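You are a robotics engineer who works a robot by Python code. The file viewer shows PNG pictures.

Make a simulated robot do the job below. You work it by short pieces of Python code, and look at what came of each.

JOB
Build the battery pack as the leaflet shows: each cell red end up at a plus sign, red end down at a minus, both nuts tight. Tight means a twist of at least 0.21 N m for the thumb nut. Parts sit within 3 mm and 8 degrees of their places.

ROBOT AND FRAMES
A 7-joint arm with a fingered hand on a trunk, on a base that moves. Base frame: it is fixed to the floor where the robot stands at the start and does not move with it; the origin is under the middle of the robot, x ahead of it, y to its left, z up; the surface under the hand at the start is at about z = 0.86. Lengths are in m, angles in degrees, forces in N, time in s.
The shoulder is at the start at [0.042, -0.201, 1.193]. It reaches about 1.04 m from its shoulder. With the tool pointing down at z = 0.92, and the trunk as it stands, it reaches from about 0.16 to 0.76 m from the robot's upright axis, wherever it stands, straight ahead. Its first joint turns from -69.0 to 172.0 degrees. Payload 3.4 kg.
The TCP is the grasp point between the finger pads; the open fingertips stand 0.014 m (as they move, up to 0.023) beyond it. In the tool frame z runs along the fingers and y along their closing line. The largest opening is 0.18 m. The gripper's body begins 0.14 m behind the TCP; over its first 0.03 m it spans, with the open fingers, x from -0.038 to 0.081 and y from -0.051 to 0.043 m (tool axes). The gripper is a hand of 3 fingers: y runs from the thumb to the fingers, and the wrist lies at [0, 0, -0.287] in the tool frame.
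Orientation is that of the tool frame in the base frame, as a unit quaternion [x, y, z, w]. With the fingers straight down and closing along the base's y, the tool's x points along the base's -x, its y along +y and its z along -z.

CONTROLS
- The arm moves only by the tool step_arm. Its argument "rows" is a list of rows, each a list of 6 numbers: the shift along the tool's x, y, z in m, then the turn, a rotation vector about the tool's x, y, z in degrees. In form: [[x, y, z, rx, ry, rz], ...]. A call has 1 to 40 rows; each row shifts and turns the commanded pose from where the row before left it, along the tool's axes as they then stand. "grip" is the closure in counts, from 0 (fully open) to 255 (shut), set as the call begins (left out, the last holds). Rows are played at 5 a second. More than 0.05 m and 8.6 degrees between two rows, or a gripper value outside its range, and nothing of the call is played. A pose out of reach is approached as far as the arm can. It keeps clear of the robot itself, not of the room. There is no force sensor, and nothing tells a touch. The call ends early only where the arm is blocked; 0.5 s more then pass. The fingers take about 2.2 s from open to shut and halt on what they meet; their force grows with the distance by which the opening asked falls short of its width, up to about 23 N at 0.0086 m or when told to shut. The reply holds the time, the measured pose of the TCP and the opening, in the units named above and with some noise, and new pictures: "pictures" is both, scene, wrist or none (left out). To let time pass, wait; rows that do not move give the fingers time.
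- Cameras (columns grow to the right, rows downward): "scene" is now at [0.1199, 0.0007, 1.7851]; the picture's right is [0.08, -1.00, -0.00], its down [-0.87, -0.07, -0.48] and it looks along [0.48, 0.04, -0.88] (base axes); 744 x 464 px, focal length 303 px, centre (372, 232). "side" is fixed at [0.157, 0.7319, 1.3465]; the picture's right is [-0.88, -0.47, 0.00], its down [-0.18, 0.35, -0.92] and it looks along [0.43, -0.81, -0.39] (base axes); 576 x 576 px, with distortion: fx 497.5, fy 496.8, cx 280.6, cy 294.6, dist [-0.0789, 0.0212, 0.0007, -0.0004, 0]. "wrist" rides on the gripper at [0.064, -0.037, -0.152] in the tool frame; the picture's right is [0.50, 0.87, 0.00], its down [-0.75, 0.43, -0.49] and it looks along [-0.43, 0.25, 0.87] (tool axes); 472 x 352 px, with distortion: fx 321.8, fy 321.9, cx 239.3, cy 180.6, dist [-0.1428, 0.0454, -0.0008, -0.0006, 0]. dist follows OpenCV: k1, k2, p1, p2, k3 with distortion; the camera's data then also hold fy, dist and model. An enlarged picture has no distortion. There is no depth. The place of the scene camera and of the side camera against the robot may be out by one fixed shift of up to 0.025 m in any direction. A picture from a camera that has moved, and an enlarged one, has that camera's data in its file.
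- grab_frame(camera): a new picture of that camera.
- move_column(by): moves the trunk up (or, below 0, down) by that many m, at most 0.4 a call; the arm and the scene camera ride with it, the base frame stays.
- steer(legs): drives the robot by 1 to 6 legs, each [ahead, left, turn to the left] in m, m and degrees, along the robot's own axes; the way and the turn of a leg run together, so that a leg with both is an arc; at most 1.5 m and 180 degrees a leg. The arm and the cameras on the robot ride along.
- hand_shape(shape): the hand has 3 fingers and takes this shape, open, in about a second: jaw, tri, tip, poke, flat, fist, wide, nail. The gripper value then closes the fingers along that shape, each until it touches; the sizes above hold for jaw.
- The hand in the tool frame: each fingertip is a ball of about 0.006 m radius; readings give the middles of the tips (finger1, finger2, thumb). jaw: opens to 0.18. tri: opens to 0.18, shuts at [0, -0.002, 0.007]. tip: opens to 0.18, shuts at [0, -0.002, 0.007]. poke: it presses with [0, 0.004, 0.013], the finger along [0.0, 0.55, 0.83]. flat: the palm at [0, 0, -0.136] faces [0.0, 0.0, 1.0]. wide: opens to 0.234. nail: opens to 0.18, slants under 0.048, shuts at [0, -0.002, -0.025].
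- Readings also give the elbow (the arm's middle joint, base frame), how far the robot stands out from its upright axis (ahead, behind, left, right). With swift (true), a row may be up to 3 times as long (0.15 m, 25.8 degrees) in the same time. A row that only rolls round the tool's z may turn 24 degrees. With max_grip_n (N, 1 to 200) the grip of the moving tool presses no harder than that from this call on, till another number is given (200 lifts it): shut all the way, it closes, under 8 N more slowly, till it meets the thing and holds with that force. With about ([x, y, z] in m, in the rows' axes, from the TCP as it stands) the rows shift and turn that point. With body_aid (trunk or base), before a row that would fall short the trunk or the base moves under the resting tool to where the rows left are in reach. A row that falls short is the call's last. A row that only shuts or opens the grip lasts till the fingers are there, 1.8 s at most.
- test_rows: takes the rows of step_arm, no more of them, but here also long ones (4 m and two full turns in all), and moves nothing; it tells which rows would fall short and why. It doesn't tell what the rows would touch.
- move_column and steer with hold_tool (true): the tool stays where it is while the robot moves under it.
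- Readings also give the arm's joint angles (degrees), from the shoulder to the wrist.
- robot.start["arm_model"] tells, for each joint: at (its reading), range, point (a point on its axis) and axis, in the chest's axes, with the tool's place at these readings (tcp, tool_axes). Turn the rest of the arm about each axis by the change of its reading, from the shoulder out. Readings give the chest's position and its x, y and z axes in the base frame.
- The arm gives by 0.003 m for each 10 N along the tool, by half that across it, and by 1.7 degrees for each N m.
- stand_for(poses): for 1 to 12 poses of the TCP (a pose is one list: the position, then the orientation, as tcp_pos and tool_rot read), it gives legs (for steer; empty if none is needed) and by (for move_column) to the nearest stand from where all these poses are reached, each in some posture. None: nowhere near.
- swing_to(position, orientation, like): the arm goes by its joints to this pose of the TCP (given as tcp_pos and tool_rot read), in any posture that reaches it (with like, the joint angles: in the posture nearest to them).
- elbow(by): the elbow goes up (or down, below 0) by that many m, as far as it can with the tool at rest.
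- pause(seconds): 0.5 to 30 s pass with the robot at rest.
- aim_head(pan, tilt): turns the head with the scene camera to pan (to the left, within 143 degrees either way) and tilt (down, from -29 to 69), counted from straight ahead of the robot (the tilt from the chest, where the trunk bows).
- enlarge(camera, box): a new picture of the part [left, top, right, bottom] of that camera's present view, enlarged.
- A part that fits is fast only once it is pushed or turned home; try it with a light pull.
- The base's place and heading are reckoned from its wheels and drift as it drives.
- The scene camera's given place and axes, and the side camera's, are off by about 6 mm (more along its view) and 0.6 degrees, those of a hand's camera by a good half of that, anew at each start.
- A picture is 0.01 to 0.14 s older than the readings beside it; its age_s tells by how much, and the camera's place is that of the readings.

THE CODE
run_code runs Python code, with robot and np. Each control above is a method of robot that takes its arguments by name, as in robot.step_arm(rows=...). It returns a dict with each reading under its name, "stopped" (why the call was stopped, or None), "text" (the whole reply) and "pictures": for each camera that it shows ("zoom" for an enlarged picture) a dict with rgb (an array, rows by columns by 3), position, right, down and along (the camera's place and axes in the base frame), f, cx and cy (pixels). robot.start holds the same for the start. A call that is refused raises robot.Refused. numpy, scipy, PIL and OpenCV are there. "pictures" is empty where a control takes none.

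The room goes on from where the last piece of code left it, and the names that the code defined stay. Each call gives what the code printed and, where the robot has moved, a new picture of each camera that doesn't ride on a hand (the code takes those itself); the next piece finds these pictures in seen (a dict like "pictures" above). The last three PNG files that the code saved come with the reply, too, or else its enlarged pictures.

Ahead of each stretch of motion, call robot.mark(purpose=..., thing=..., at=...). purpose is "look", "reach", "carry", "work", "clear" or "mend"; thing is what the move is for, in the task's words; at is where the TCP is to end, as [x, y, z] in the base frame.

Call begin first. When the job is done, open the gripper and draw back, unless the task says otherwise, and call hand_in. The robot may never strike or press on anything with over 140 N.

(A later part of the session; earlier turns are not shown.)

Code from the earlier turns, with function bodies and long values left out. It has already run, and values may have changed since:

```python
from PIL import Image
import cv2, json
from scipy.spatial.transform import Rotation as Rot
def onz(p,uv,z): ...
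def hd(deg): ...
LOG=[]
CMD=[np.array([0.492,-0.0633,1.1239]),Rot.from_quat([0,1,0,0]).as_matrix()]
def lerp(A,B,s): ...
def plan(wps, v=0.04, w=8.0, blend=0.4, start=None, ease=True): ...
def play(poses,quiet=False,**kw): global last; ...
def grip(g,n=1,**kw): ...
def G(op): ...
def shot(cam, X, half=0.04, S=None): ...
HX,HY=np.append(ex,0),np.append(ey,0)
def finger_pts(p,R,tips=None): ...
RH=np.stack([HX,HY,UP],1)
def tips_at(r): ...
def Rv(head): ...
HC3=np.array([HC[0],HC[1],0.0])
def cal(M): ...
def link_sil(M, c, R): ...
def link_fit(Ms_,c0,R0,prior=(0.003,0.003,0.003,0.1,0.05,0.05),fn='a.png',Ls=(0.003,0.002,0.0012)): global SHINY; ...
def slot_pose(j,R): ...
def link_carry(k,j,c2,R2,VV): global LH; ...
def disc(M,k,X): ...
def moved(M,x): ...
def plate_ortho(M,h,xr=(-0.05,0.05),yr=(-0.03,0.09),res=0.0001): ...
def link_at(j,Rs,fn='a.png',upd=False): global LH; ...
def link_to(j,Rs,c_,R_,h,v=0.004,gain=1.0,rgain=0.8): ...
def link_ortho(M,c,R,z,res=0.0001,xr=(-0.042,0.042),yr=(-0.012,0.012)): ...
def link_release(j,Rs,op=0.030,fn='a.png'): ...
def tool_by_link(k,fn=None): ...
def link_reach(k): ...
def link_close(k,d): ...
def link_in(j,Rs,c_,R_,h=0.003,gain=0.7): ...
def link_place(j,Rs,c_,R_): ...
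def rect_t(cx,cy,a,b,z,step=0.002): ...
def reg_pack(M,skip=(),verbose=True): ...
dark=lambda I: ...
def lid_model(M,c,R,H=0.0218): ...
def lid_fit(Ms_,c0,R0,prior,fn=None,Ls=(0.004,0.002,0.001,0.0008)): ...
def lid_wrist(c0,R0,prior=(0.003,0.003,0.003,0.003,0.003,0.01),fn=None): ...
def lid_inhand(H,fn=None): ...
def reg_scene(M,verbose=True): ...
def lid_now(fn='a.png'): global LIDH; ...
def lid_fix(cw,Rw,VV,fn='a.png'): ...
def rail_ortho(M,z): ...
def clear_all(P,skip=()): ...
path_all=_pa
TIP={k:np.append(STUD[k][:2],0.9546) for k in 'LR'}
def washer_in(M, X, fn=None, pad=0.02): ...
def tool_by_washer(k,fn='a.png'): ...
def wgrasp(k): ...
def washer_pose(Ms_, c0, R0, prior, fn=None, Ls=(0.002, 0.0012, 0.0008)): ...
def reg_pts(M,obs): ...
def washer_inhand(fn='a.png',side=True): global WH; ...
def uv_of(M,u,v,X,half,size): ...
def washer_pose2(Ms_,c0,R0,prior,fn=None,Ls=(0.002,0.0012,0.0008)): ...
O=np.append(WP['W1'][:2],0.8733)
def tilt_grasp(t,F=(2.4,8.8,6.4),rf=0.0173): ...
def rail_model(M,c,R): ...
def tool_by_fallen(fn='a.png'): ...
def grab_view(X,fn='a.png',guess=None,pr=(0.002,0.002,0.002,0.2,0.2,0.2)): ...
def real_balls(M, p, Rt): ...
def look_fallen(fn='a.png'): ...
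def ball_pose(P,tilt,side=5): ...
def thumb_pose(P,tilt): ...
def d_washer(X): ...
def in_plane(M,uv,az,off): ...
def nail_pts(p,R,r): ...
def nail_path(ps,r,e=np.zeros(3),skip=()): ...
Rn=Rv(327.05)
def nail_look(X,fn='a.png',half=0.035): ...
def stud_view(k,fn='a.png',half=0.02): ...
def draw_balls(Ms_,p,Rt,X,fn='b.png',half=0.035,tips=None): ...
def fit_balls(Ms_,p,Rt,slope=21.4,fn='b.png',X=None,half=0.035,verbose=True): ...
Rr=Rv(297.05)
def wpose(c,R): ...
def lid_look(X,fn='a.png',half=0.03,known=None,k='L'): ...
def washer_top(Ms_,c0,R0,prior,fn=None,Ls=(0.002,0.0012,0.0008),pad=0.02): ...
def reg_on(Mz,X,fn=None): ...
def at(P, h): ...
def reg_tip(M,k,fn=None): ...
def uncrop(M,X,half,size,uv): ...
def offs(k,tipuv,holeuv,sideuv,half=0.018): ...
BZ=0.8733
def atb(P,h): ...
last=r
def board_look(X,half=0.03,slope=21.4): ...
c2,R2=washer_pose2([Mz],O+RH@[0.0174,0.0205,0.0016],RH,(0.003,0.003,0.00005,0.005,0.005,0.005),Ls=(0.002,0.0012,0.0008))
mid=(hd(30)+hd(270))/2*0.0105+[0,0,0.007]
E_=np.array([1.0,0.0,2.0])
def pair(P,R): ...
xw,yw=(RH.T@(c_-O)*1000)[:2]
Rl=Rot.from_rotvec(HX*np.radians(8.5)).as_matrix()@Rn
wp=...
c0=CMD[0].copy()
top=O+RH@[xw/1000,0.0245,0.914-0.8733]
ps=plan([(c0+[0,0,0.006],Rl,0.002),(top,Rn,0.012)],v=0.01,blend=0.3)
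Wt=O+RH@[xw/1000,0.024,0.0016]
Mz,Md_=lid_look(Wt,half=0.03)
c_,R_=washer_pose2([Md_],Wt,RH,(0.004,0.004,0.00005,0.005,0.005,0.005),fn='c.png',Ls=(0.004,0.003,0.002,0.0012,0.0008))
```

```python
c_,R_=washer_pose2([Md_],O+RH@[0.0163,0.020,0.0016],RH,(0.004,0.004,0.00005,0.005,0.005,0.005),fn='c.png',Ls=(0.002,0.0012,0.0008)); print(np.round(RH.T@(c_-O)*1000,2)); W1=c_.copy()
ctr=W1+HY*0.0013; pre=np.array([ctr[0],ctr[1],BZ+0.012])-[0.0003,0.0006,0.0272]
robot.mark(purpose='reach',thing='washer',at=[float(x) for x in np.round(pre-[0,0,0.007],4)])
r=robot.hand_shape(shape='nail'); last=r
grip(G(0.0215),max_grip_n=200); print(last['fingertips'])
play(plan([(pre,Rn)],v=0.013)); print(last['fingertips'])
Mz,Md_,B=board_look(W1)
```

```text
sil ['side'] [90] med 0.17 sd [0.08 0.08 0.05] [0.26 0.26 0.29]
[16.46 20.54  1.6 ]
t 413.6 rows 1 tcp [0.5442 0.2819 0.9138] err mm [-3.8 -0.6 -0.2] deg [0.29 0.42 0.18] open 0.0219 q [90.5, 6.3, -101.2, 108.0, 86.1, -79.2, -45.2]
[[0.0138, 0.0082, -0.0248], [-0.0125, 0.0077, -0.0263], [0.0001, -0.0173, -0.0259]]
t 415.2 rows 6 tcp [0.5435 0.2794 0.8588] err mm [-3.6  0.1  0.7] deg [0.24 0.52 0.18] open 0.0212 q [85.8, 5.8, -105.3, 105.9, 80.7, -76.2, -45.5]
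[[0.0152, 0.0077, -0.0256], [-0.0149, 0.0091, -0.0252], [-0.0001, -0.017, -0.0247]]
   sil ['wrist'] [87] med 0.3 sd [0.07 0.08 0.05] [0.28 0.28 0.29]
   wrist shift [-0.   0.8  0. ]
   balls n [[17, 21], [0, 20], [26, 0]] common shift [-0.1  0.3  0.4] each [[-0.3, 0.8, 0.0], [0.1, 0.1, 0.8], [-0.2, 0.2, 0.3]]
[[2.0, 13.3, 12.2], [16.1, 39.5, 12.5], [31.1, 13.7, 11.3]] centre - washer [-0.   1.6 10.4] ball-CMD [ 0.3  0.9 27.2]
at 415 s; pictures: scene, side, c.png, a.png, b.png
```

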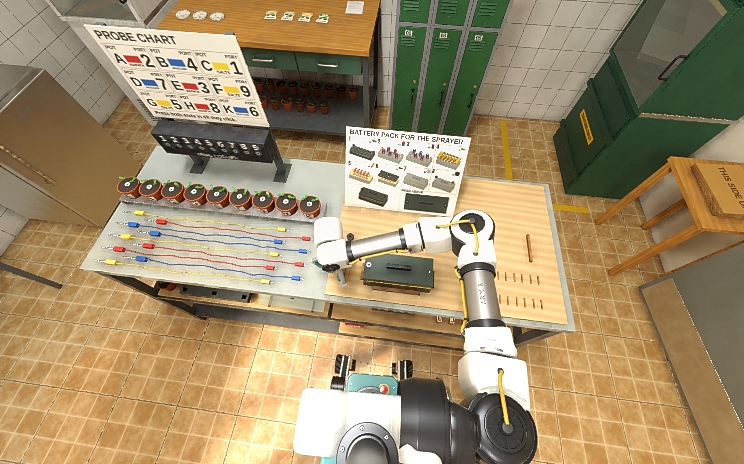

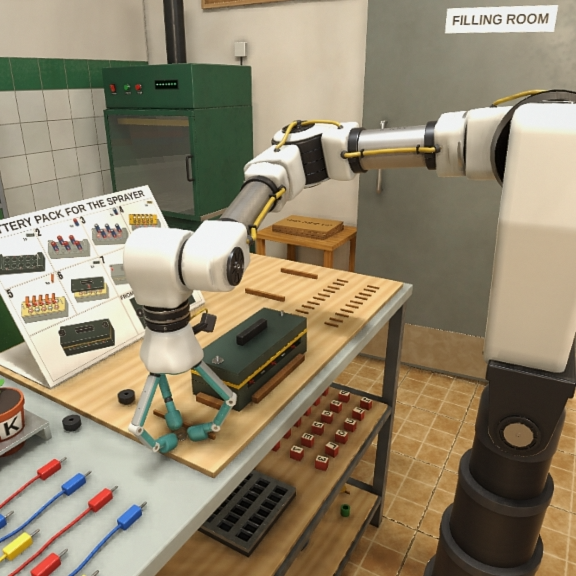

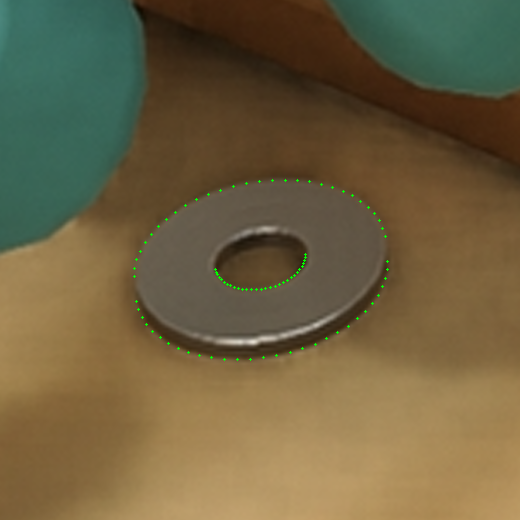

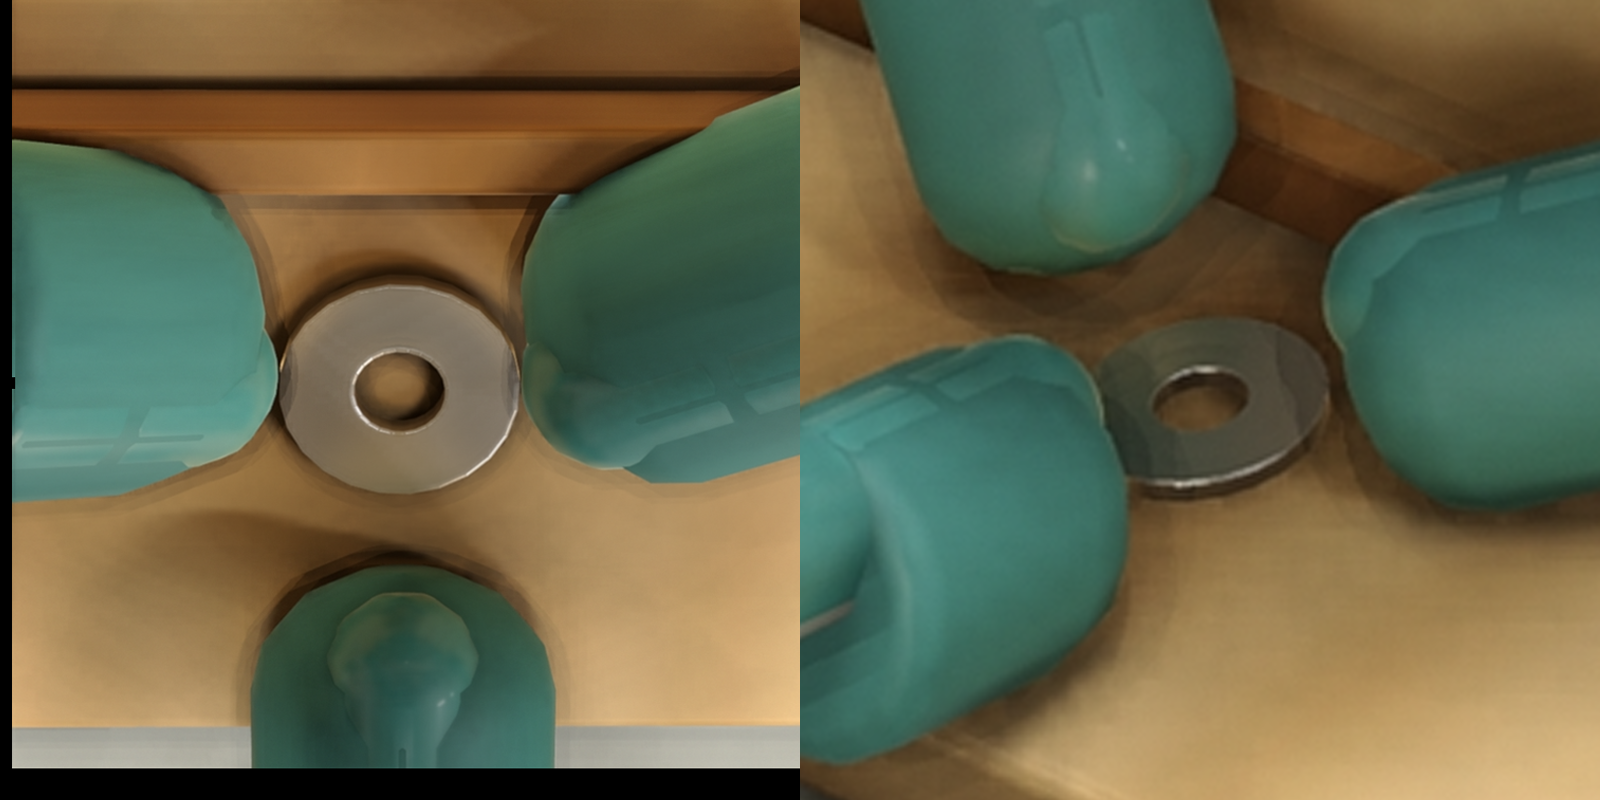

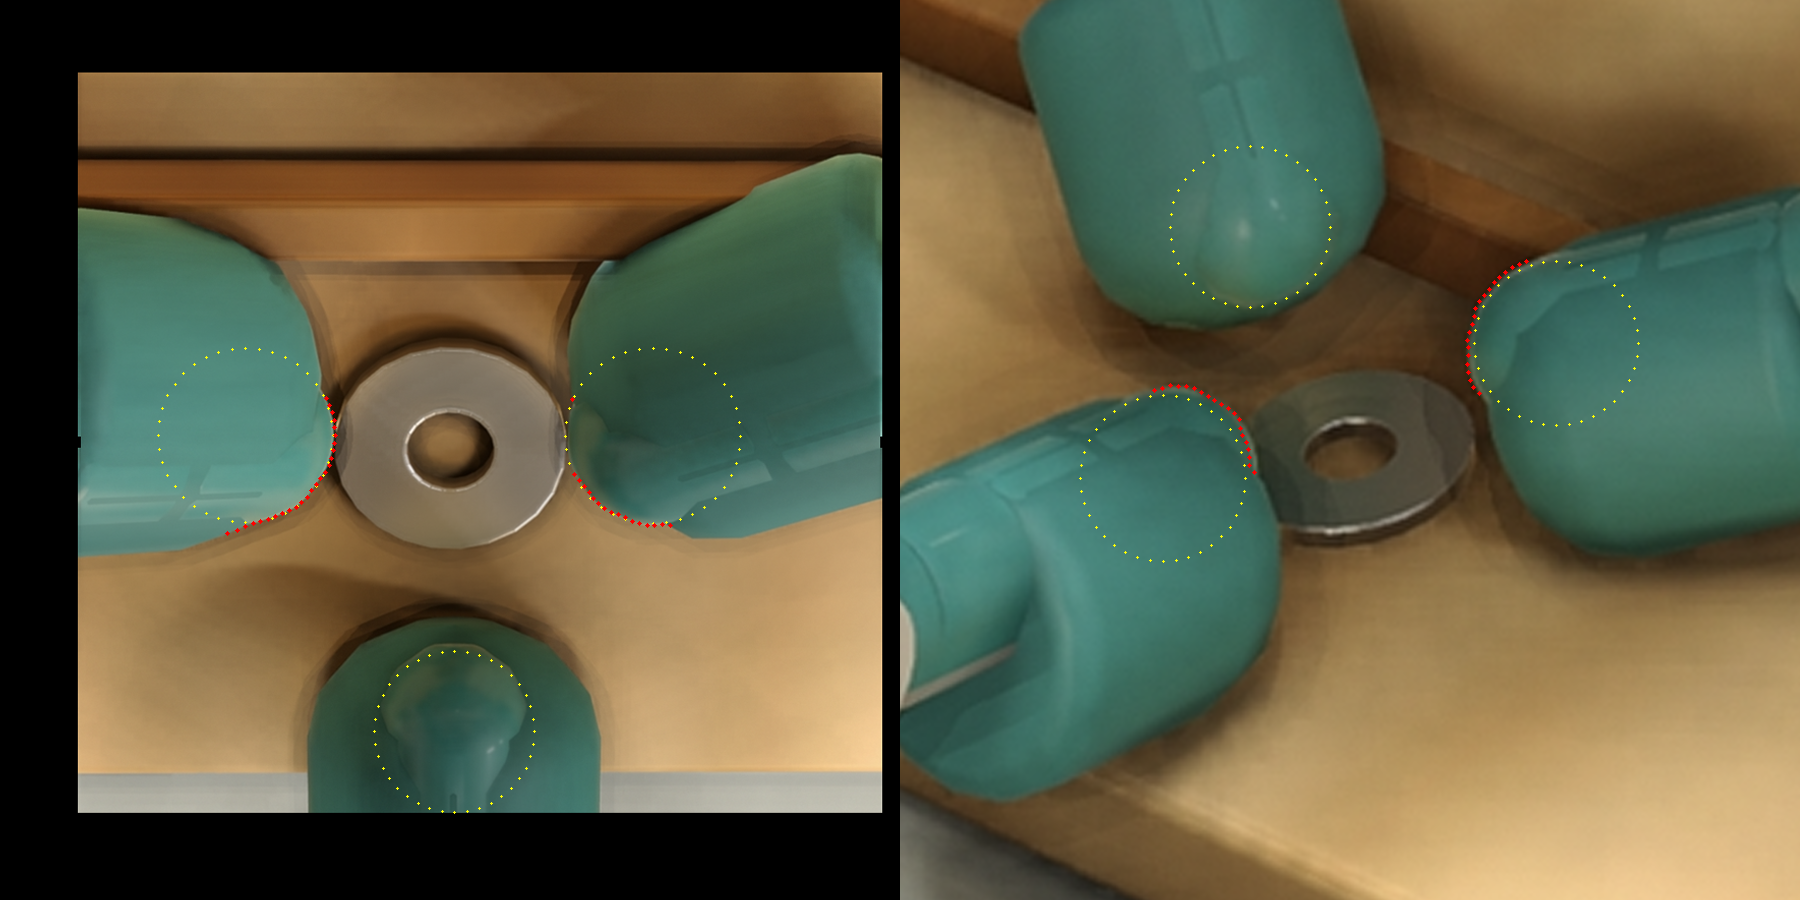

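```python
c0=CMD[0].copy(); d=RH@[0,-0.0002,0]
play([(c0+d+[0,0,-0.0026],Rn),(c0+d+[0,0,-0.0053],Rn),(c0+d+[0,0,-0.0072],Rn)]); print(last['fingertips'])
Mz,Md_,B=board_look(W1,half=0.022)
```

```text
t 416.4 rows 3 tcp [0.5446 0.28   0.8534] err mm [-2.5  0.9  2.5] deg [0.24 0.52 0.08] open 0.0214 q [85.4, 5.6, -105.5, 105.2, 80.3, -76.0, -45.7]
[[0.0147, 0.0083, -0.0251], [-0.0149, 0.0091, -0.0252], [-0.0001, -0.017, -0.0247]]
   sil ['wrist'] [81] med 0.29 sd [0.07 0.08 0.05] [0.28 0.28 0.29]
   wrist shift [-0.3  0.3 -0. ]
   balls n [[17, 21], [0, 18], [26, 0]] common shift [-0.3  0.7  0.5] each [[-0.0, 1.0, 0.7], [-0.5, 0.6, 0.4], [-0.3, 0.5, 0.4]]
[[3.2, 14.6, 7.9], [16.8, 40.3, 7.7], [32.2, 14.3, 7.0]] centre - washer [1.  2.5 5.9] ball-CMD [ 1.3  2.  29.9]
at 416 s; pictures: scene, side, a.png, b.png
```

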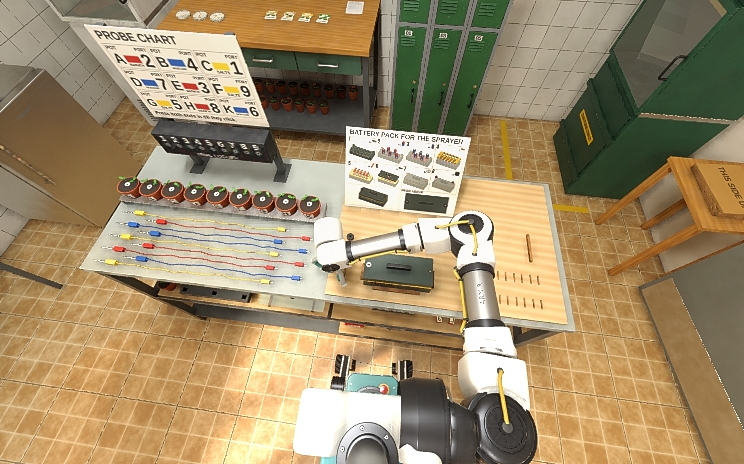

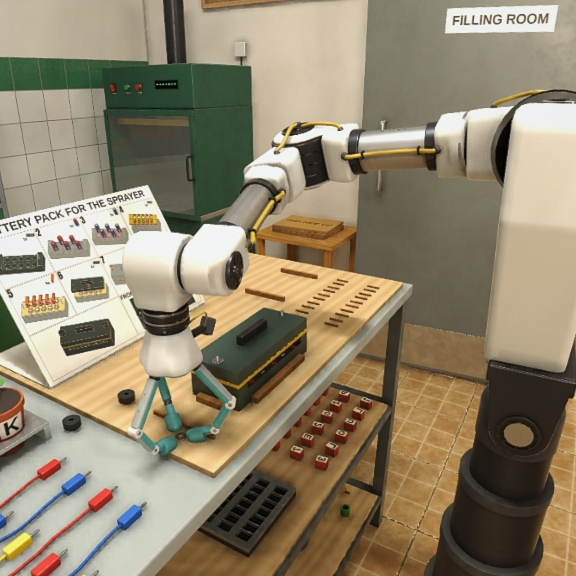

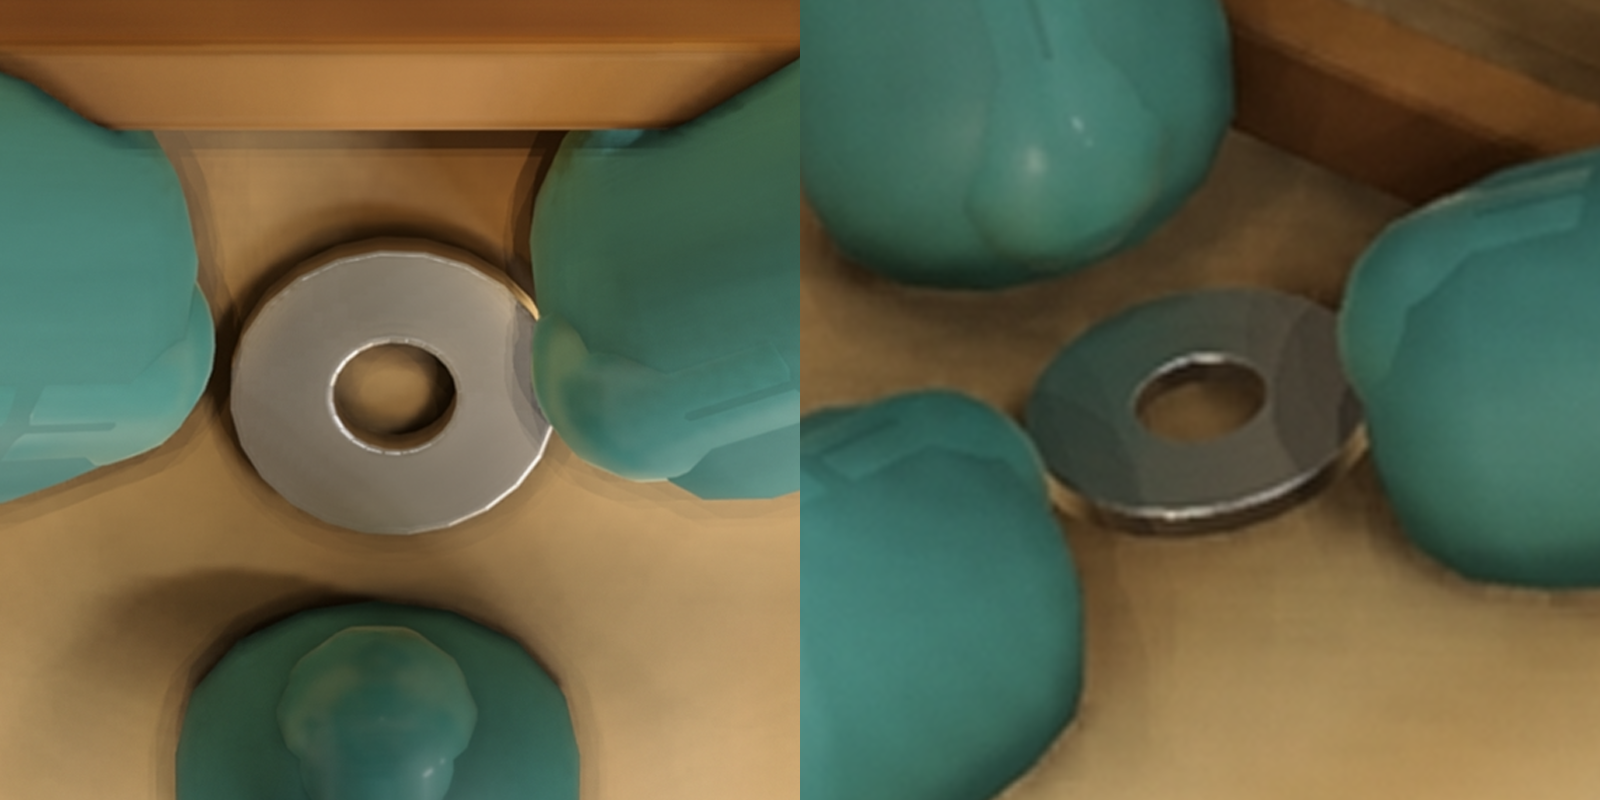

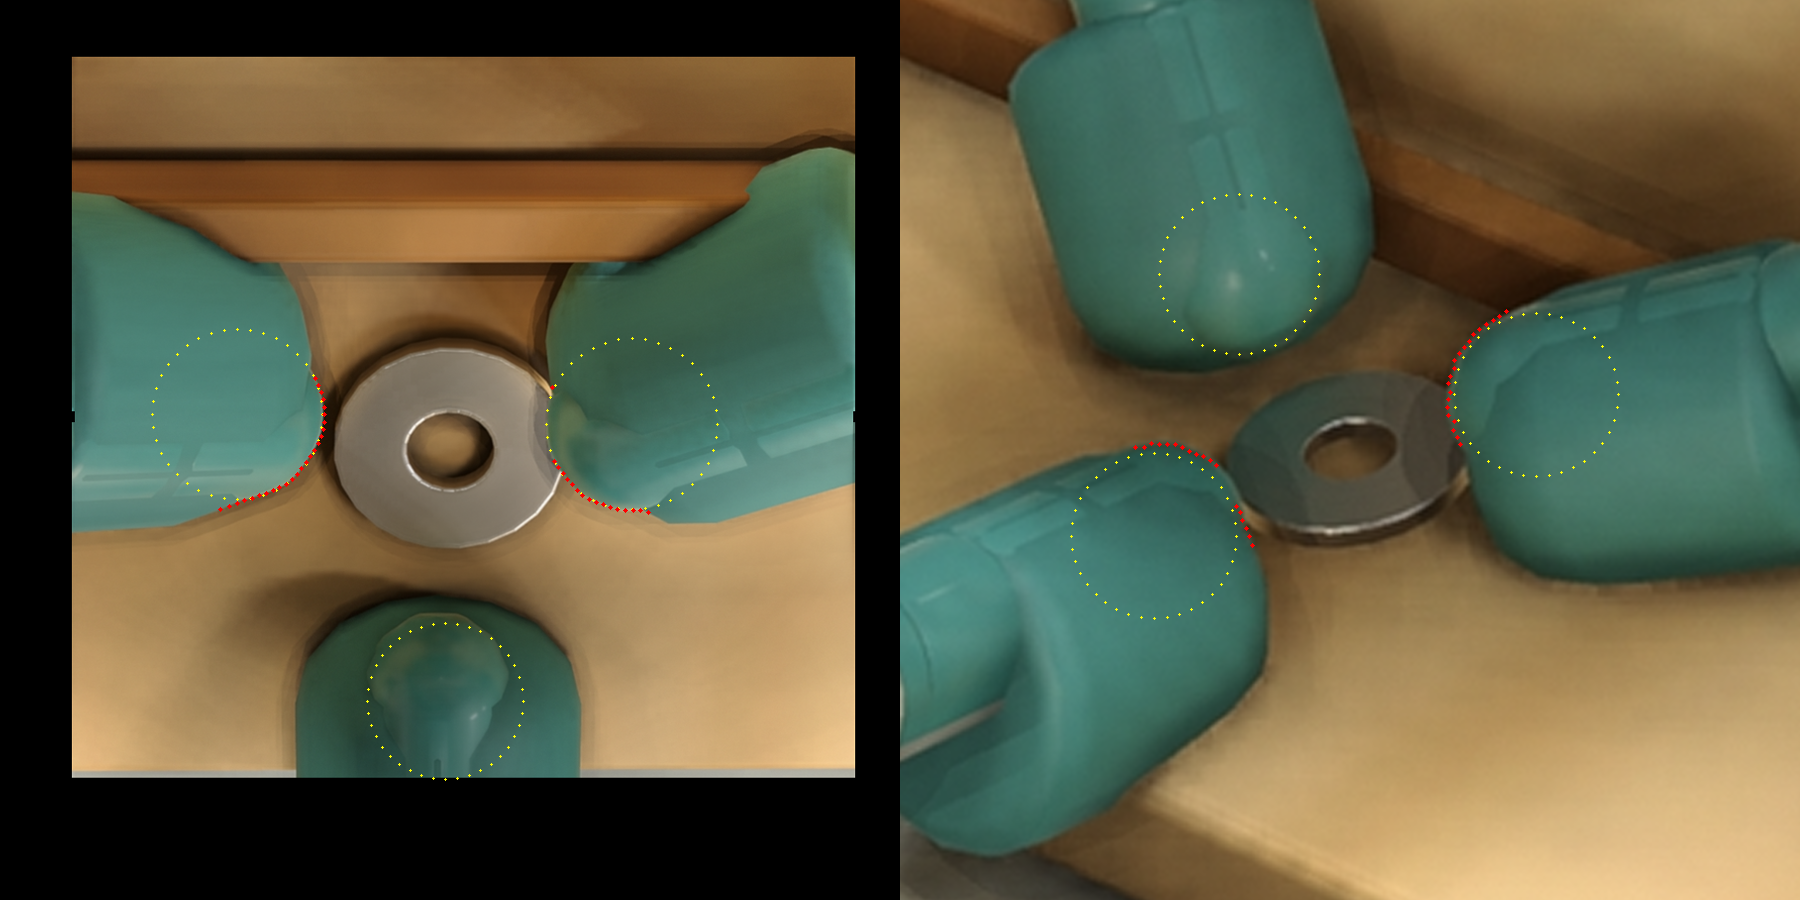

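```python
grip(G(0.0095),max_grip_n=5); print(last['fingertips'])
Mz,Md_=lid_look(W1+RH@[0.001,0.002,0],half=0.018)
```

```text
t 417.2 rows 1 tcp [0.5449 0.2796 0.8535] err mm [-2.2  0.5  2.6] deg [0.14 0.47 0.08] open 0.0135 q [85.3, 5.6, -105.6, 105.3, 80.2, -75.9, -45.6]
[[0.0102, 0.0059, -0.026], [-0.0095, 0.0047, -0.0255], [-0.0007, -0.0119, -0.025]]
at 417 s; pictures: scene, side, a.png
```

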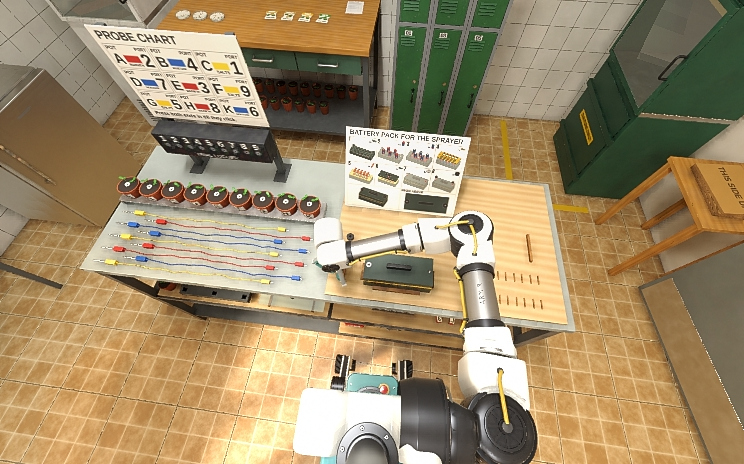

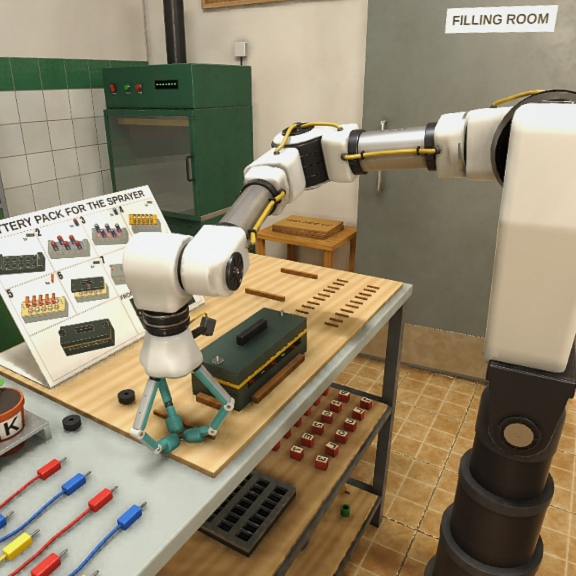

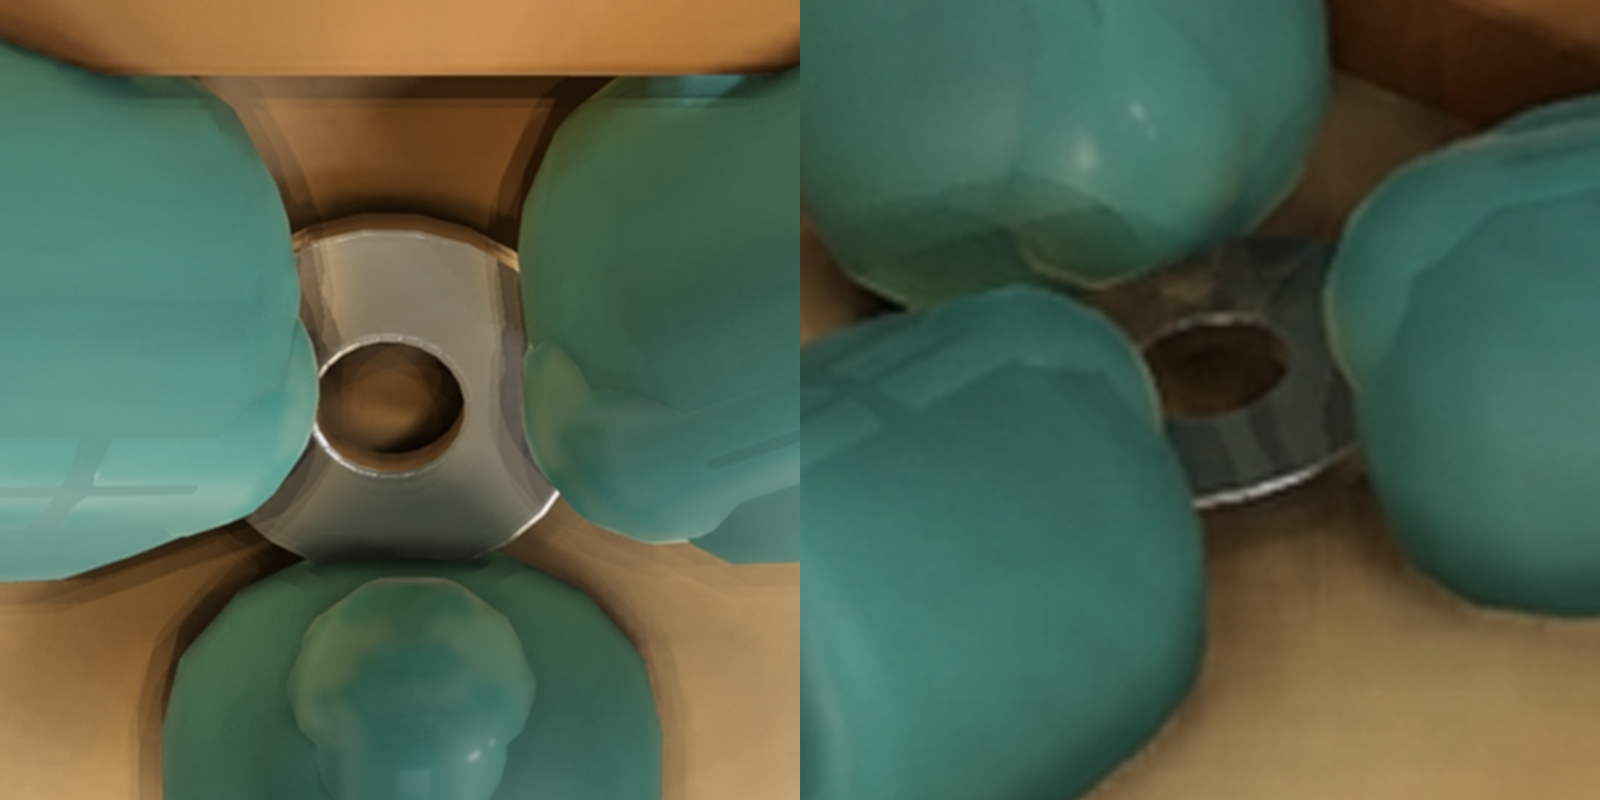

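```python
c0=CMD[0].copy()
robot.mark(purpose='carry',thing='washer',at=[float(x) for x in np.round(TIP['R']-[0,0,0.029],4)])
play([(c0+[0,0,0.005],Rn),(c0+[0,0,0.012],Rn)]); print(last['fingertips'])
X=W1+RH@[0.001,0.0015,0.0095]; Mz,Md_=lid_look(X,half=0.018)
c_,R_=washer_pose2([Mz,Md_],X,RH,(0.002,0.002,0.002,0.05,0.05,0.05),fn='c.png',Ls=(0.002,0.0012,0.0008)); print(np.round(RH.T@(c_-O)*1000,1),np.round(R_[:,2],3),'vs CMD',np.round(CMD[1].T@(c_-CMD[0])*1000,1))
```

```text
t 418.1 rows 2 tcp [0.5429 0.281  0.8641] err mm [-4.2  1.9  1.2] deg [0.29 0.42 0.08] open 0.0132 q [87.0, 5.7, -105.4, 106.4, 81.6, -75.8, -45.1]
[[0.0103, 0.0061, -0.0267], [-0.0095, 0.0047, -0.0255], [-0.0007, -0.0119, -0.025]]
   sil ['wrist', 'side'] [42, 17] med 0.16 sd [0.1  0.09 0.14] [1.22 1.54 2.86]
[16.2 21.  12.7] [ 0.021 -0.025  0.999] vs CMD [ -0.   -0.  -23.1]
at 418 s; pictures: scene, side, a.png, c.png
```

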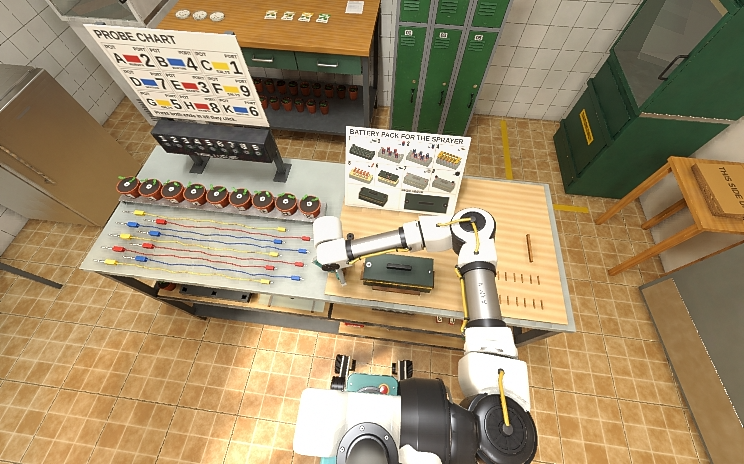

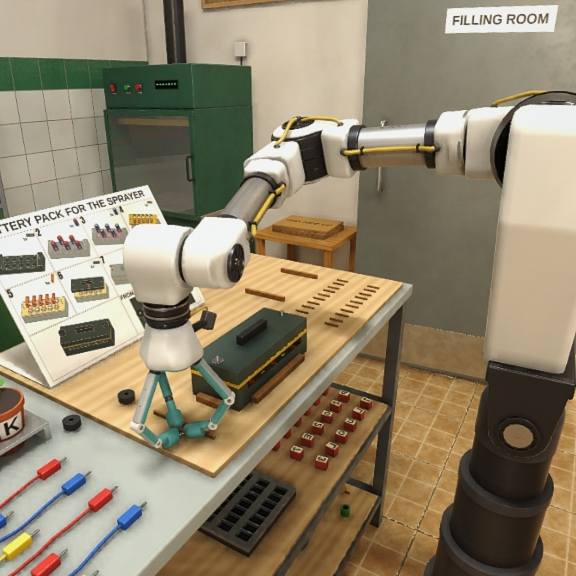

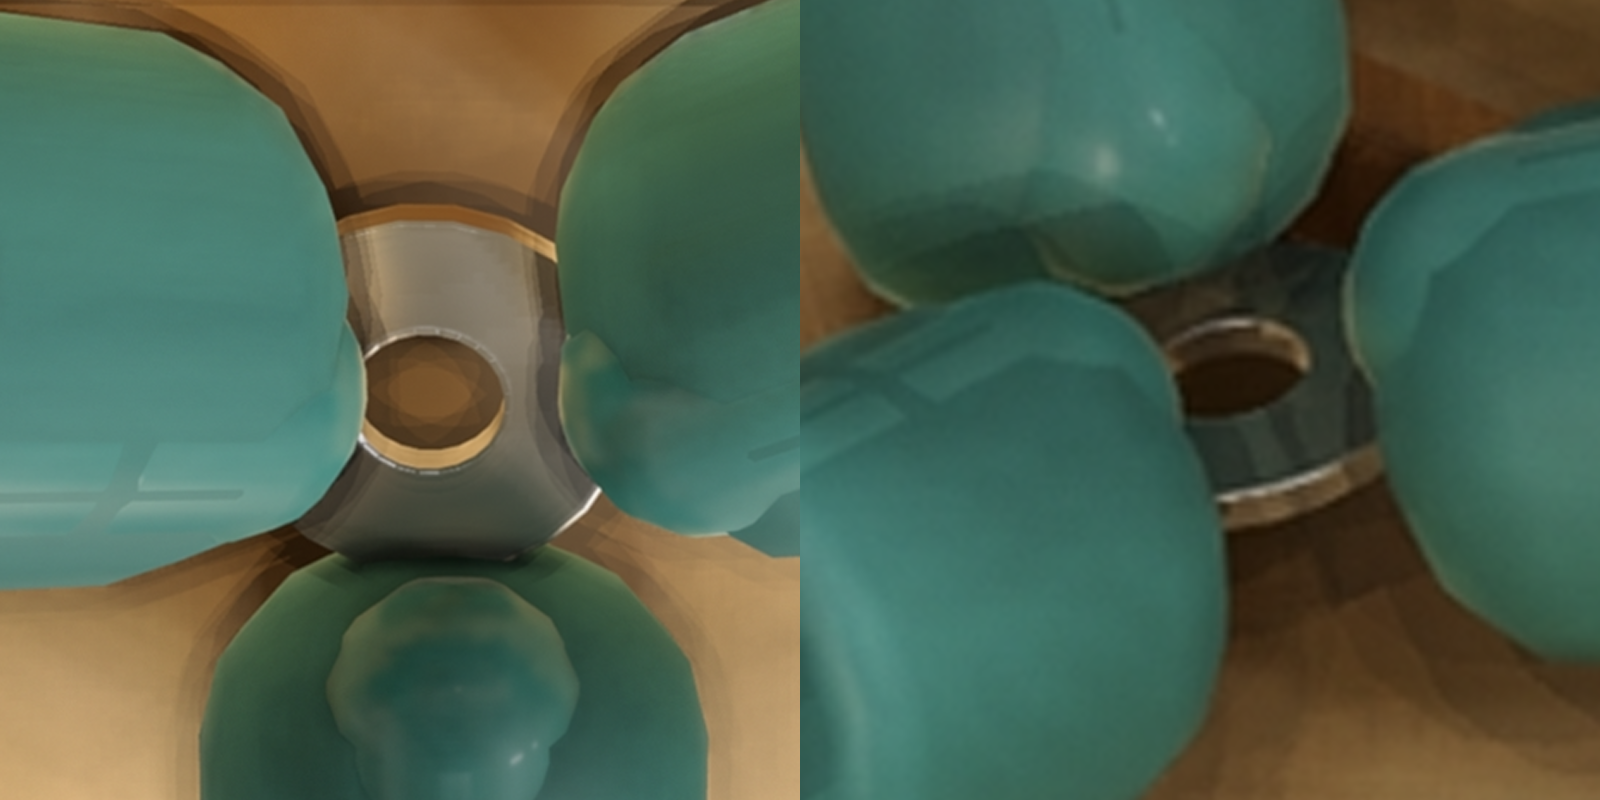

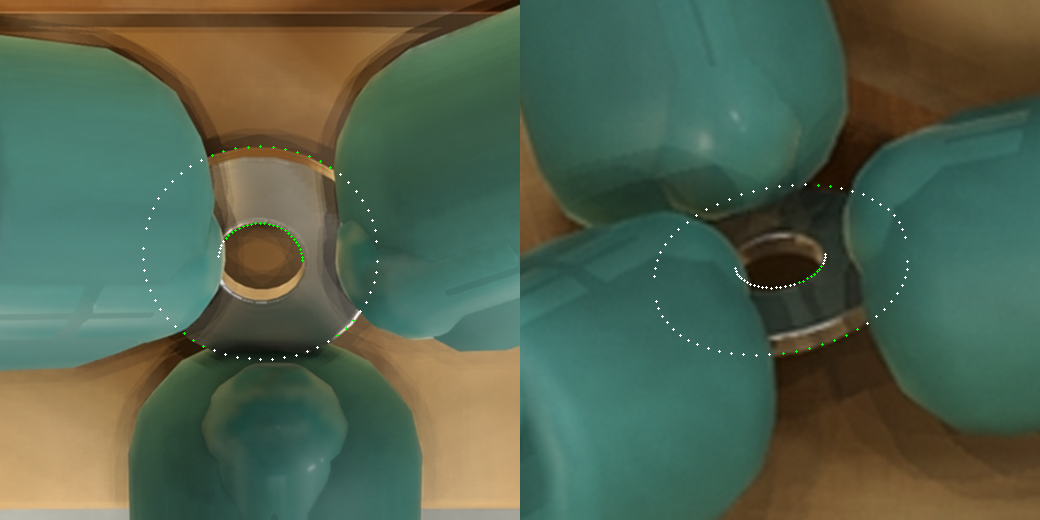

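```python
WC=np.array([0,0,-0.0228]); e0=np.array([0.0008,0.0008,0])
tg=TIP['R']+[0,0,0.0052]-e0
wp=[wpose(c_+[0.003,-0.014,0.088],Rv(324))+(0.025,),wpose(HC3*[1,1,0]+RH@[0.020,0.075,0.975],Rv(312))+(0.035,),wpose(HC3*[1,1,0]+RH@[0.016,-0.07,0.975],Rv(300))+(0.035,),wpose(tg+[0.001,0.001,0.008],Rr)+(0.018,),wpose(tg,Rr)+(0.005,)]
ps=plan(wp,v=0.02,blend=0.45); print(len(ps),nail_path(ps,0.0115,np.array([0.0008,0.0008,0.002])))
print([np.round((q+R@WC),3).tolist() for q,R in ps])
play(ps); print(last['fingertips'])
Mz,Md_=lid_look(TIP['R'],half=0.018)
```

```text
16 {'pack': 11.6, 'handle': 8.5, 'stud': 5.9, 'rail': 12.5, 'board': 15.8}
[[0.547, 0.277, 0.898], [0.548, 0.273, 0.922], [0.549, 0.268, 0.946], [0.552, 0.25, 0.966], [0.557, 0.22, 0.974], [0.562, 0.187, 0.975], [0.565, 0.152, 0.975], [0.566, 0.118, 0.975], [0.564, 0.084, 0.975], [0.561, 0.051, 0.975], [0.558, 0.023, 0.974], [0.554, 0.0, 0.973], [0.546, -0.016, 0.97], [0.541, -0.025, 0.967], [0.54, -0.027, 0.962], [0.539, -0.028, 0.96]]
t 421.7 rows 16 tcp [ 0.5383 -0.0265  0.9362] err mm [-0.9  1.  -0.8] deg [0.2  0.17 0.38] open 0.0097 q [94.9, 52.7, -104.6, 134.6, 83.6, -80.2, -35.4]
[[0.0104, 0.0046, -0.0249], [-0.0091, 0.0059, -0.0248], [-0.0003, -0.0103, -0.0256]]
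at 422 s; pictures: scene, side, a.png
```

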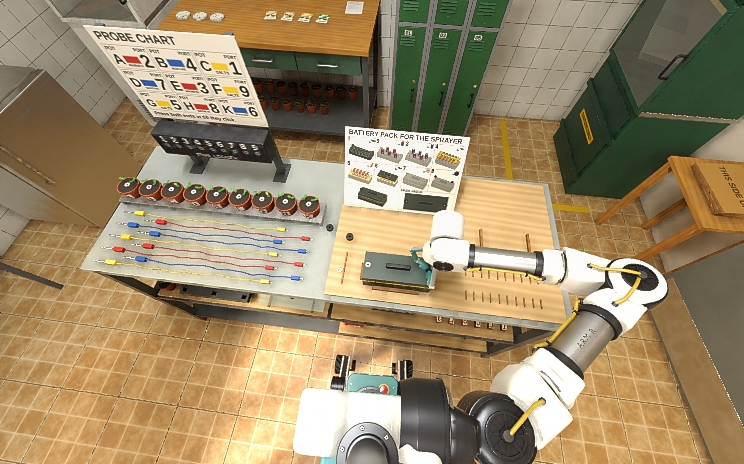

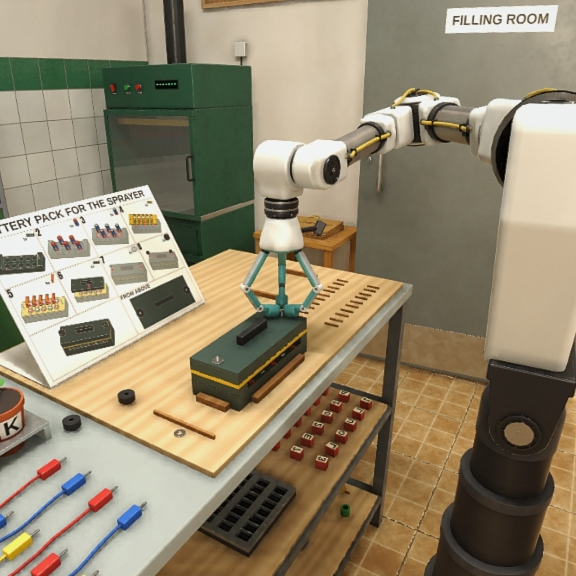

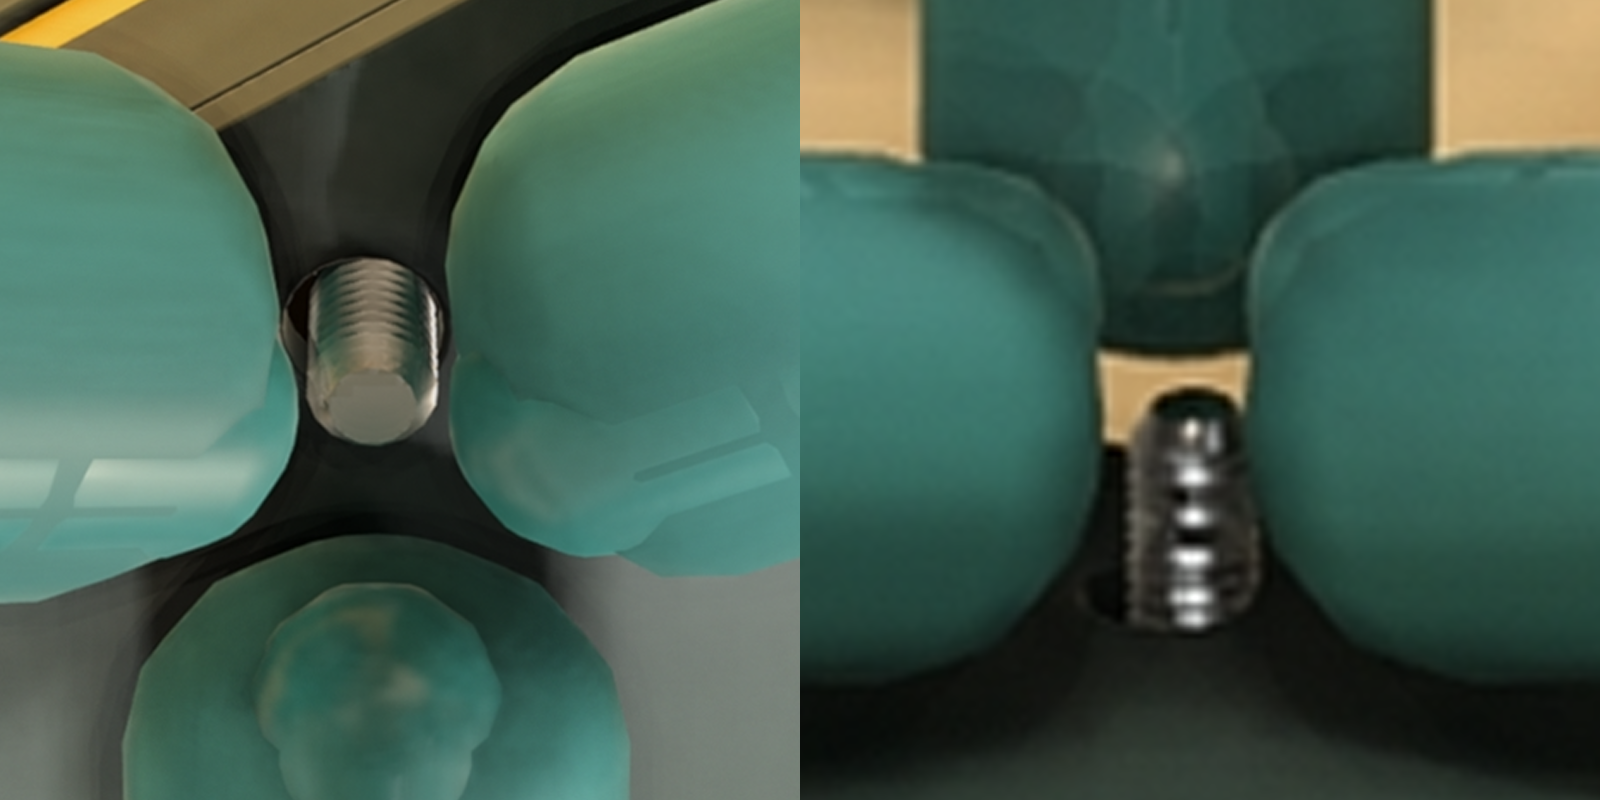

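```python
Md_=cal(shot('side',W1,0.04)); Image.fromarray(Md_['rgb']).save('a.png')
def find_washer(Md_,near,z,bright=False):
    I=Md_['rgb'].astype(np.float32); m=((I[...,2]+1)/(I[...,0]+1)>0.75).astype(np.uint8); n,lab,st,ce=cv2.connectedComponentsWithStats(m); best=None
    for i in range(1,n):
        if 500<st[i,4]<6000:
            X=onz(Md_,st[i,:2]+st[i,2:4]/2,z)
            if best is None or np.linalg.norm(X-near)<np.linalg.norm(best-near): best=X
    return best
X=find_washer(Md_,W1,W1[2])
c_,R_=washer_pose2([Md_],X,RH,(0.004,0.004,0.00005,0.005,0.005,0.005),fn='c.png',Ls=(0.002,0.0012,0.0008)); print(np.round(RH.T@(c_-O)*1000,2)); W1=c_.copy()
for L in LOG[-3:]: print(L['time'],L['chest position'],L['robot x, y, heading'],L['opening'])
```

```text
sil ['side'] [90] med 0.21 sd [0.08 0.08 0.05] [0.26 0.27 0.29]
[23.11 15.9   1.6 ]
417.2 [0.1173, 0.1306, 1.2797] [0.1053, 0.1339, -0.2] 0.0135
418.1 [0.1176, 0.1329, 1.2786] [0.1054, 0.1339, -0.2] 0.0132
421.7 [0.1172, 0.1285, 1.2812] [0.1054, 0.1339, -0.2] 0.0097
at 422 s; pictures: a.png, c.png
```

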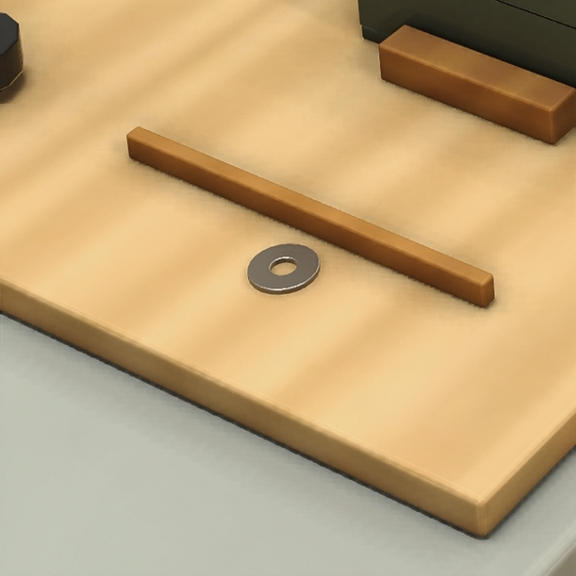

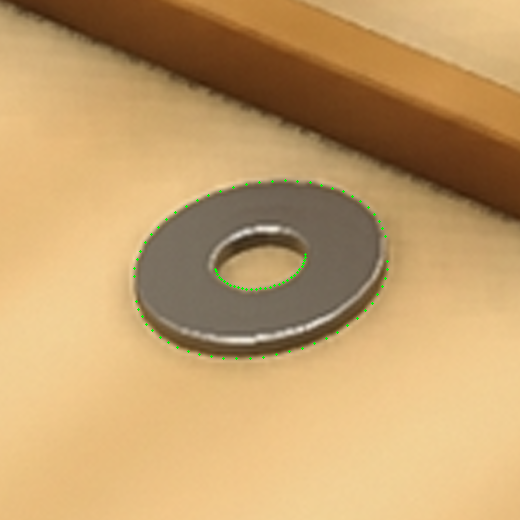

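```python
f1v=hd(207.05)*0.0195; BO=np.array([0.0004,0.0009,0.0272])
xw,yw=(RH.T@(W1-O)*1000)[:2]
def f1_at(x,y,h): return O+RH@np.array([x,y,h])/1000-f1v-BO
c0=CMD[0].copy(); pre=f1_at(xw-16.2,13.8,12.0)
wp=[(c0+[0.008,0.004,0.018],Rr,0.012),(np.array([0.565,0.15,c0[2]+0.022]),Rv(315),0.045),(pre+[0.002,-0.006,0.092],Rv(325),0.04),(pre+[0,0,0.018],Rn,0.028),(pre,Rn,0.008)]
ps=plan(wp,v=0.03,blend=0.45); print(len(ps),nail_path(ps,0.0195,BO-[0,0,0.0247]))
robot.mark(purpose='mend',thing='washer',at=[float(x) for x in np.round(pre,4)])
play(ps,grip=G(0.0265),max_grip_n=200); print(last['fingertips'])
Mz,Md_,B=board_look(W1)
```

```text
16 {'pack': 14.6, 'handle': 13.7, 'stud': 13.4, 'rail': 3.5, 'board': 5.5}
t 425.2 rows 16 tcp [0.5518 0.2806 0.8592] err mm [-2.6  0.3  1.1] deg [-0.01  0.26  0.34] open 0.0271 q [86.1, 5.3, -105.3, 104.3, 81.3, -76.2, -46.6]
[[0.0171, 0.0103, -0.0246], [-0.017, 0.0107, -0.0256], [-0.0007, -0.0202, -0.0246]]
   sil ['wrist'] [90] med 0.22 sd [0.06 0.07 0.05] [0.28 0.28 0.29]
   wrist shift [-0.7  1.6  0. ]
   balls n [[19, 21], [0, 22], [25, 0]] common shift [-0.2 -0.7  2.3] each [[0.2, -0.9, 2.6], [0.0, -0.4, 2.2], [-0.9, -0.9, 2.1]]
[[7.1, 14.1, 12.3], [23.6, 44.4, 12.8], [41.3, 14.4, 11.7]] centre - washer [ 0.9  8.4 10.7] ball-CMD [ 0.7  1.6 27.5]
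at 425 s; pictures: scene, side, a.png, b.png
```

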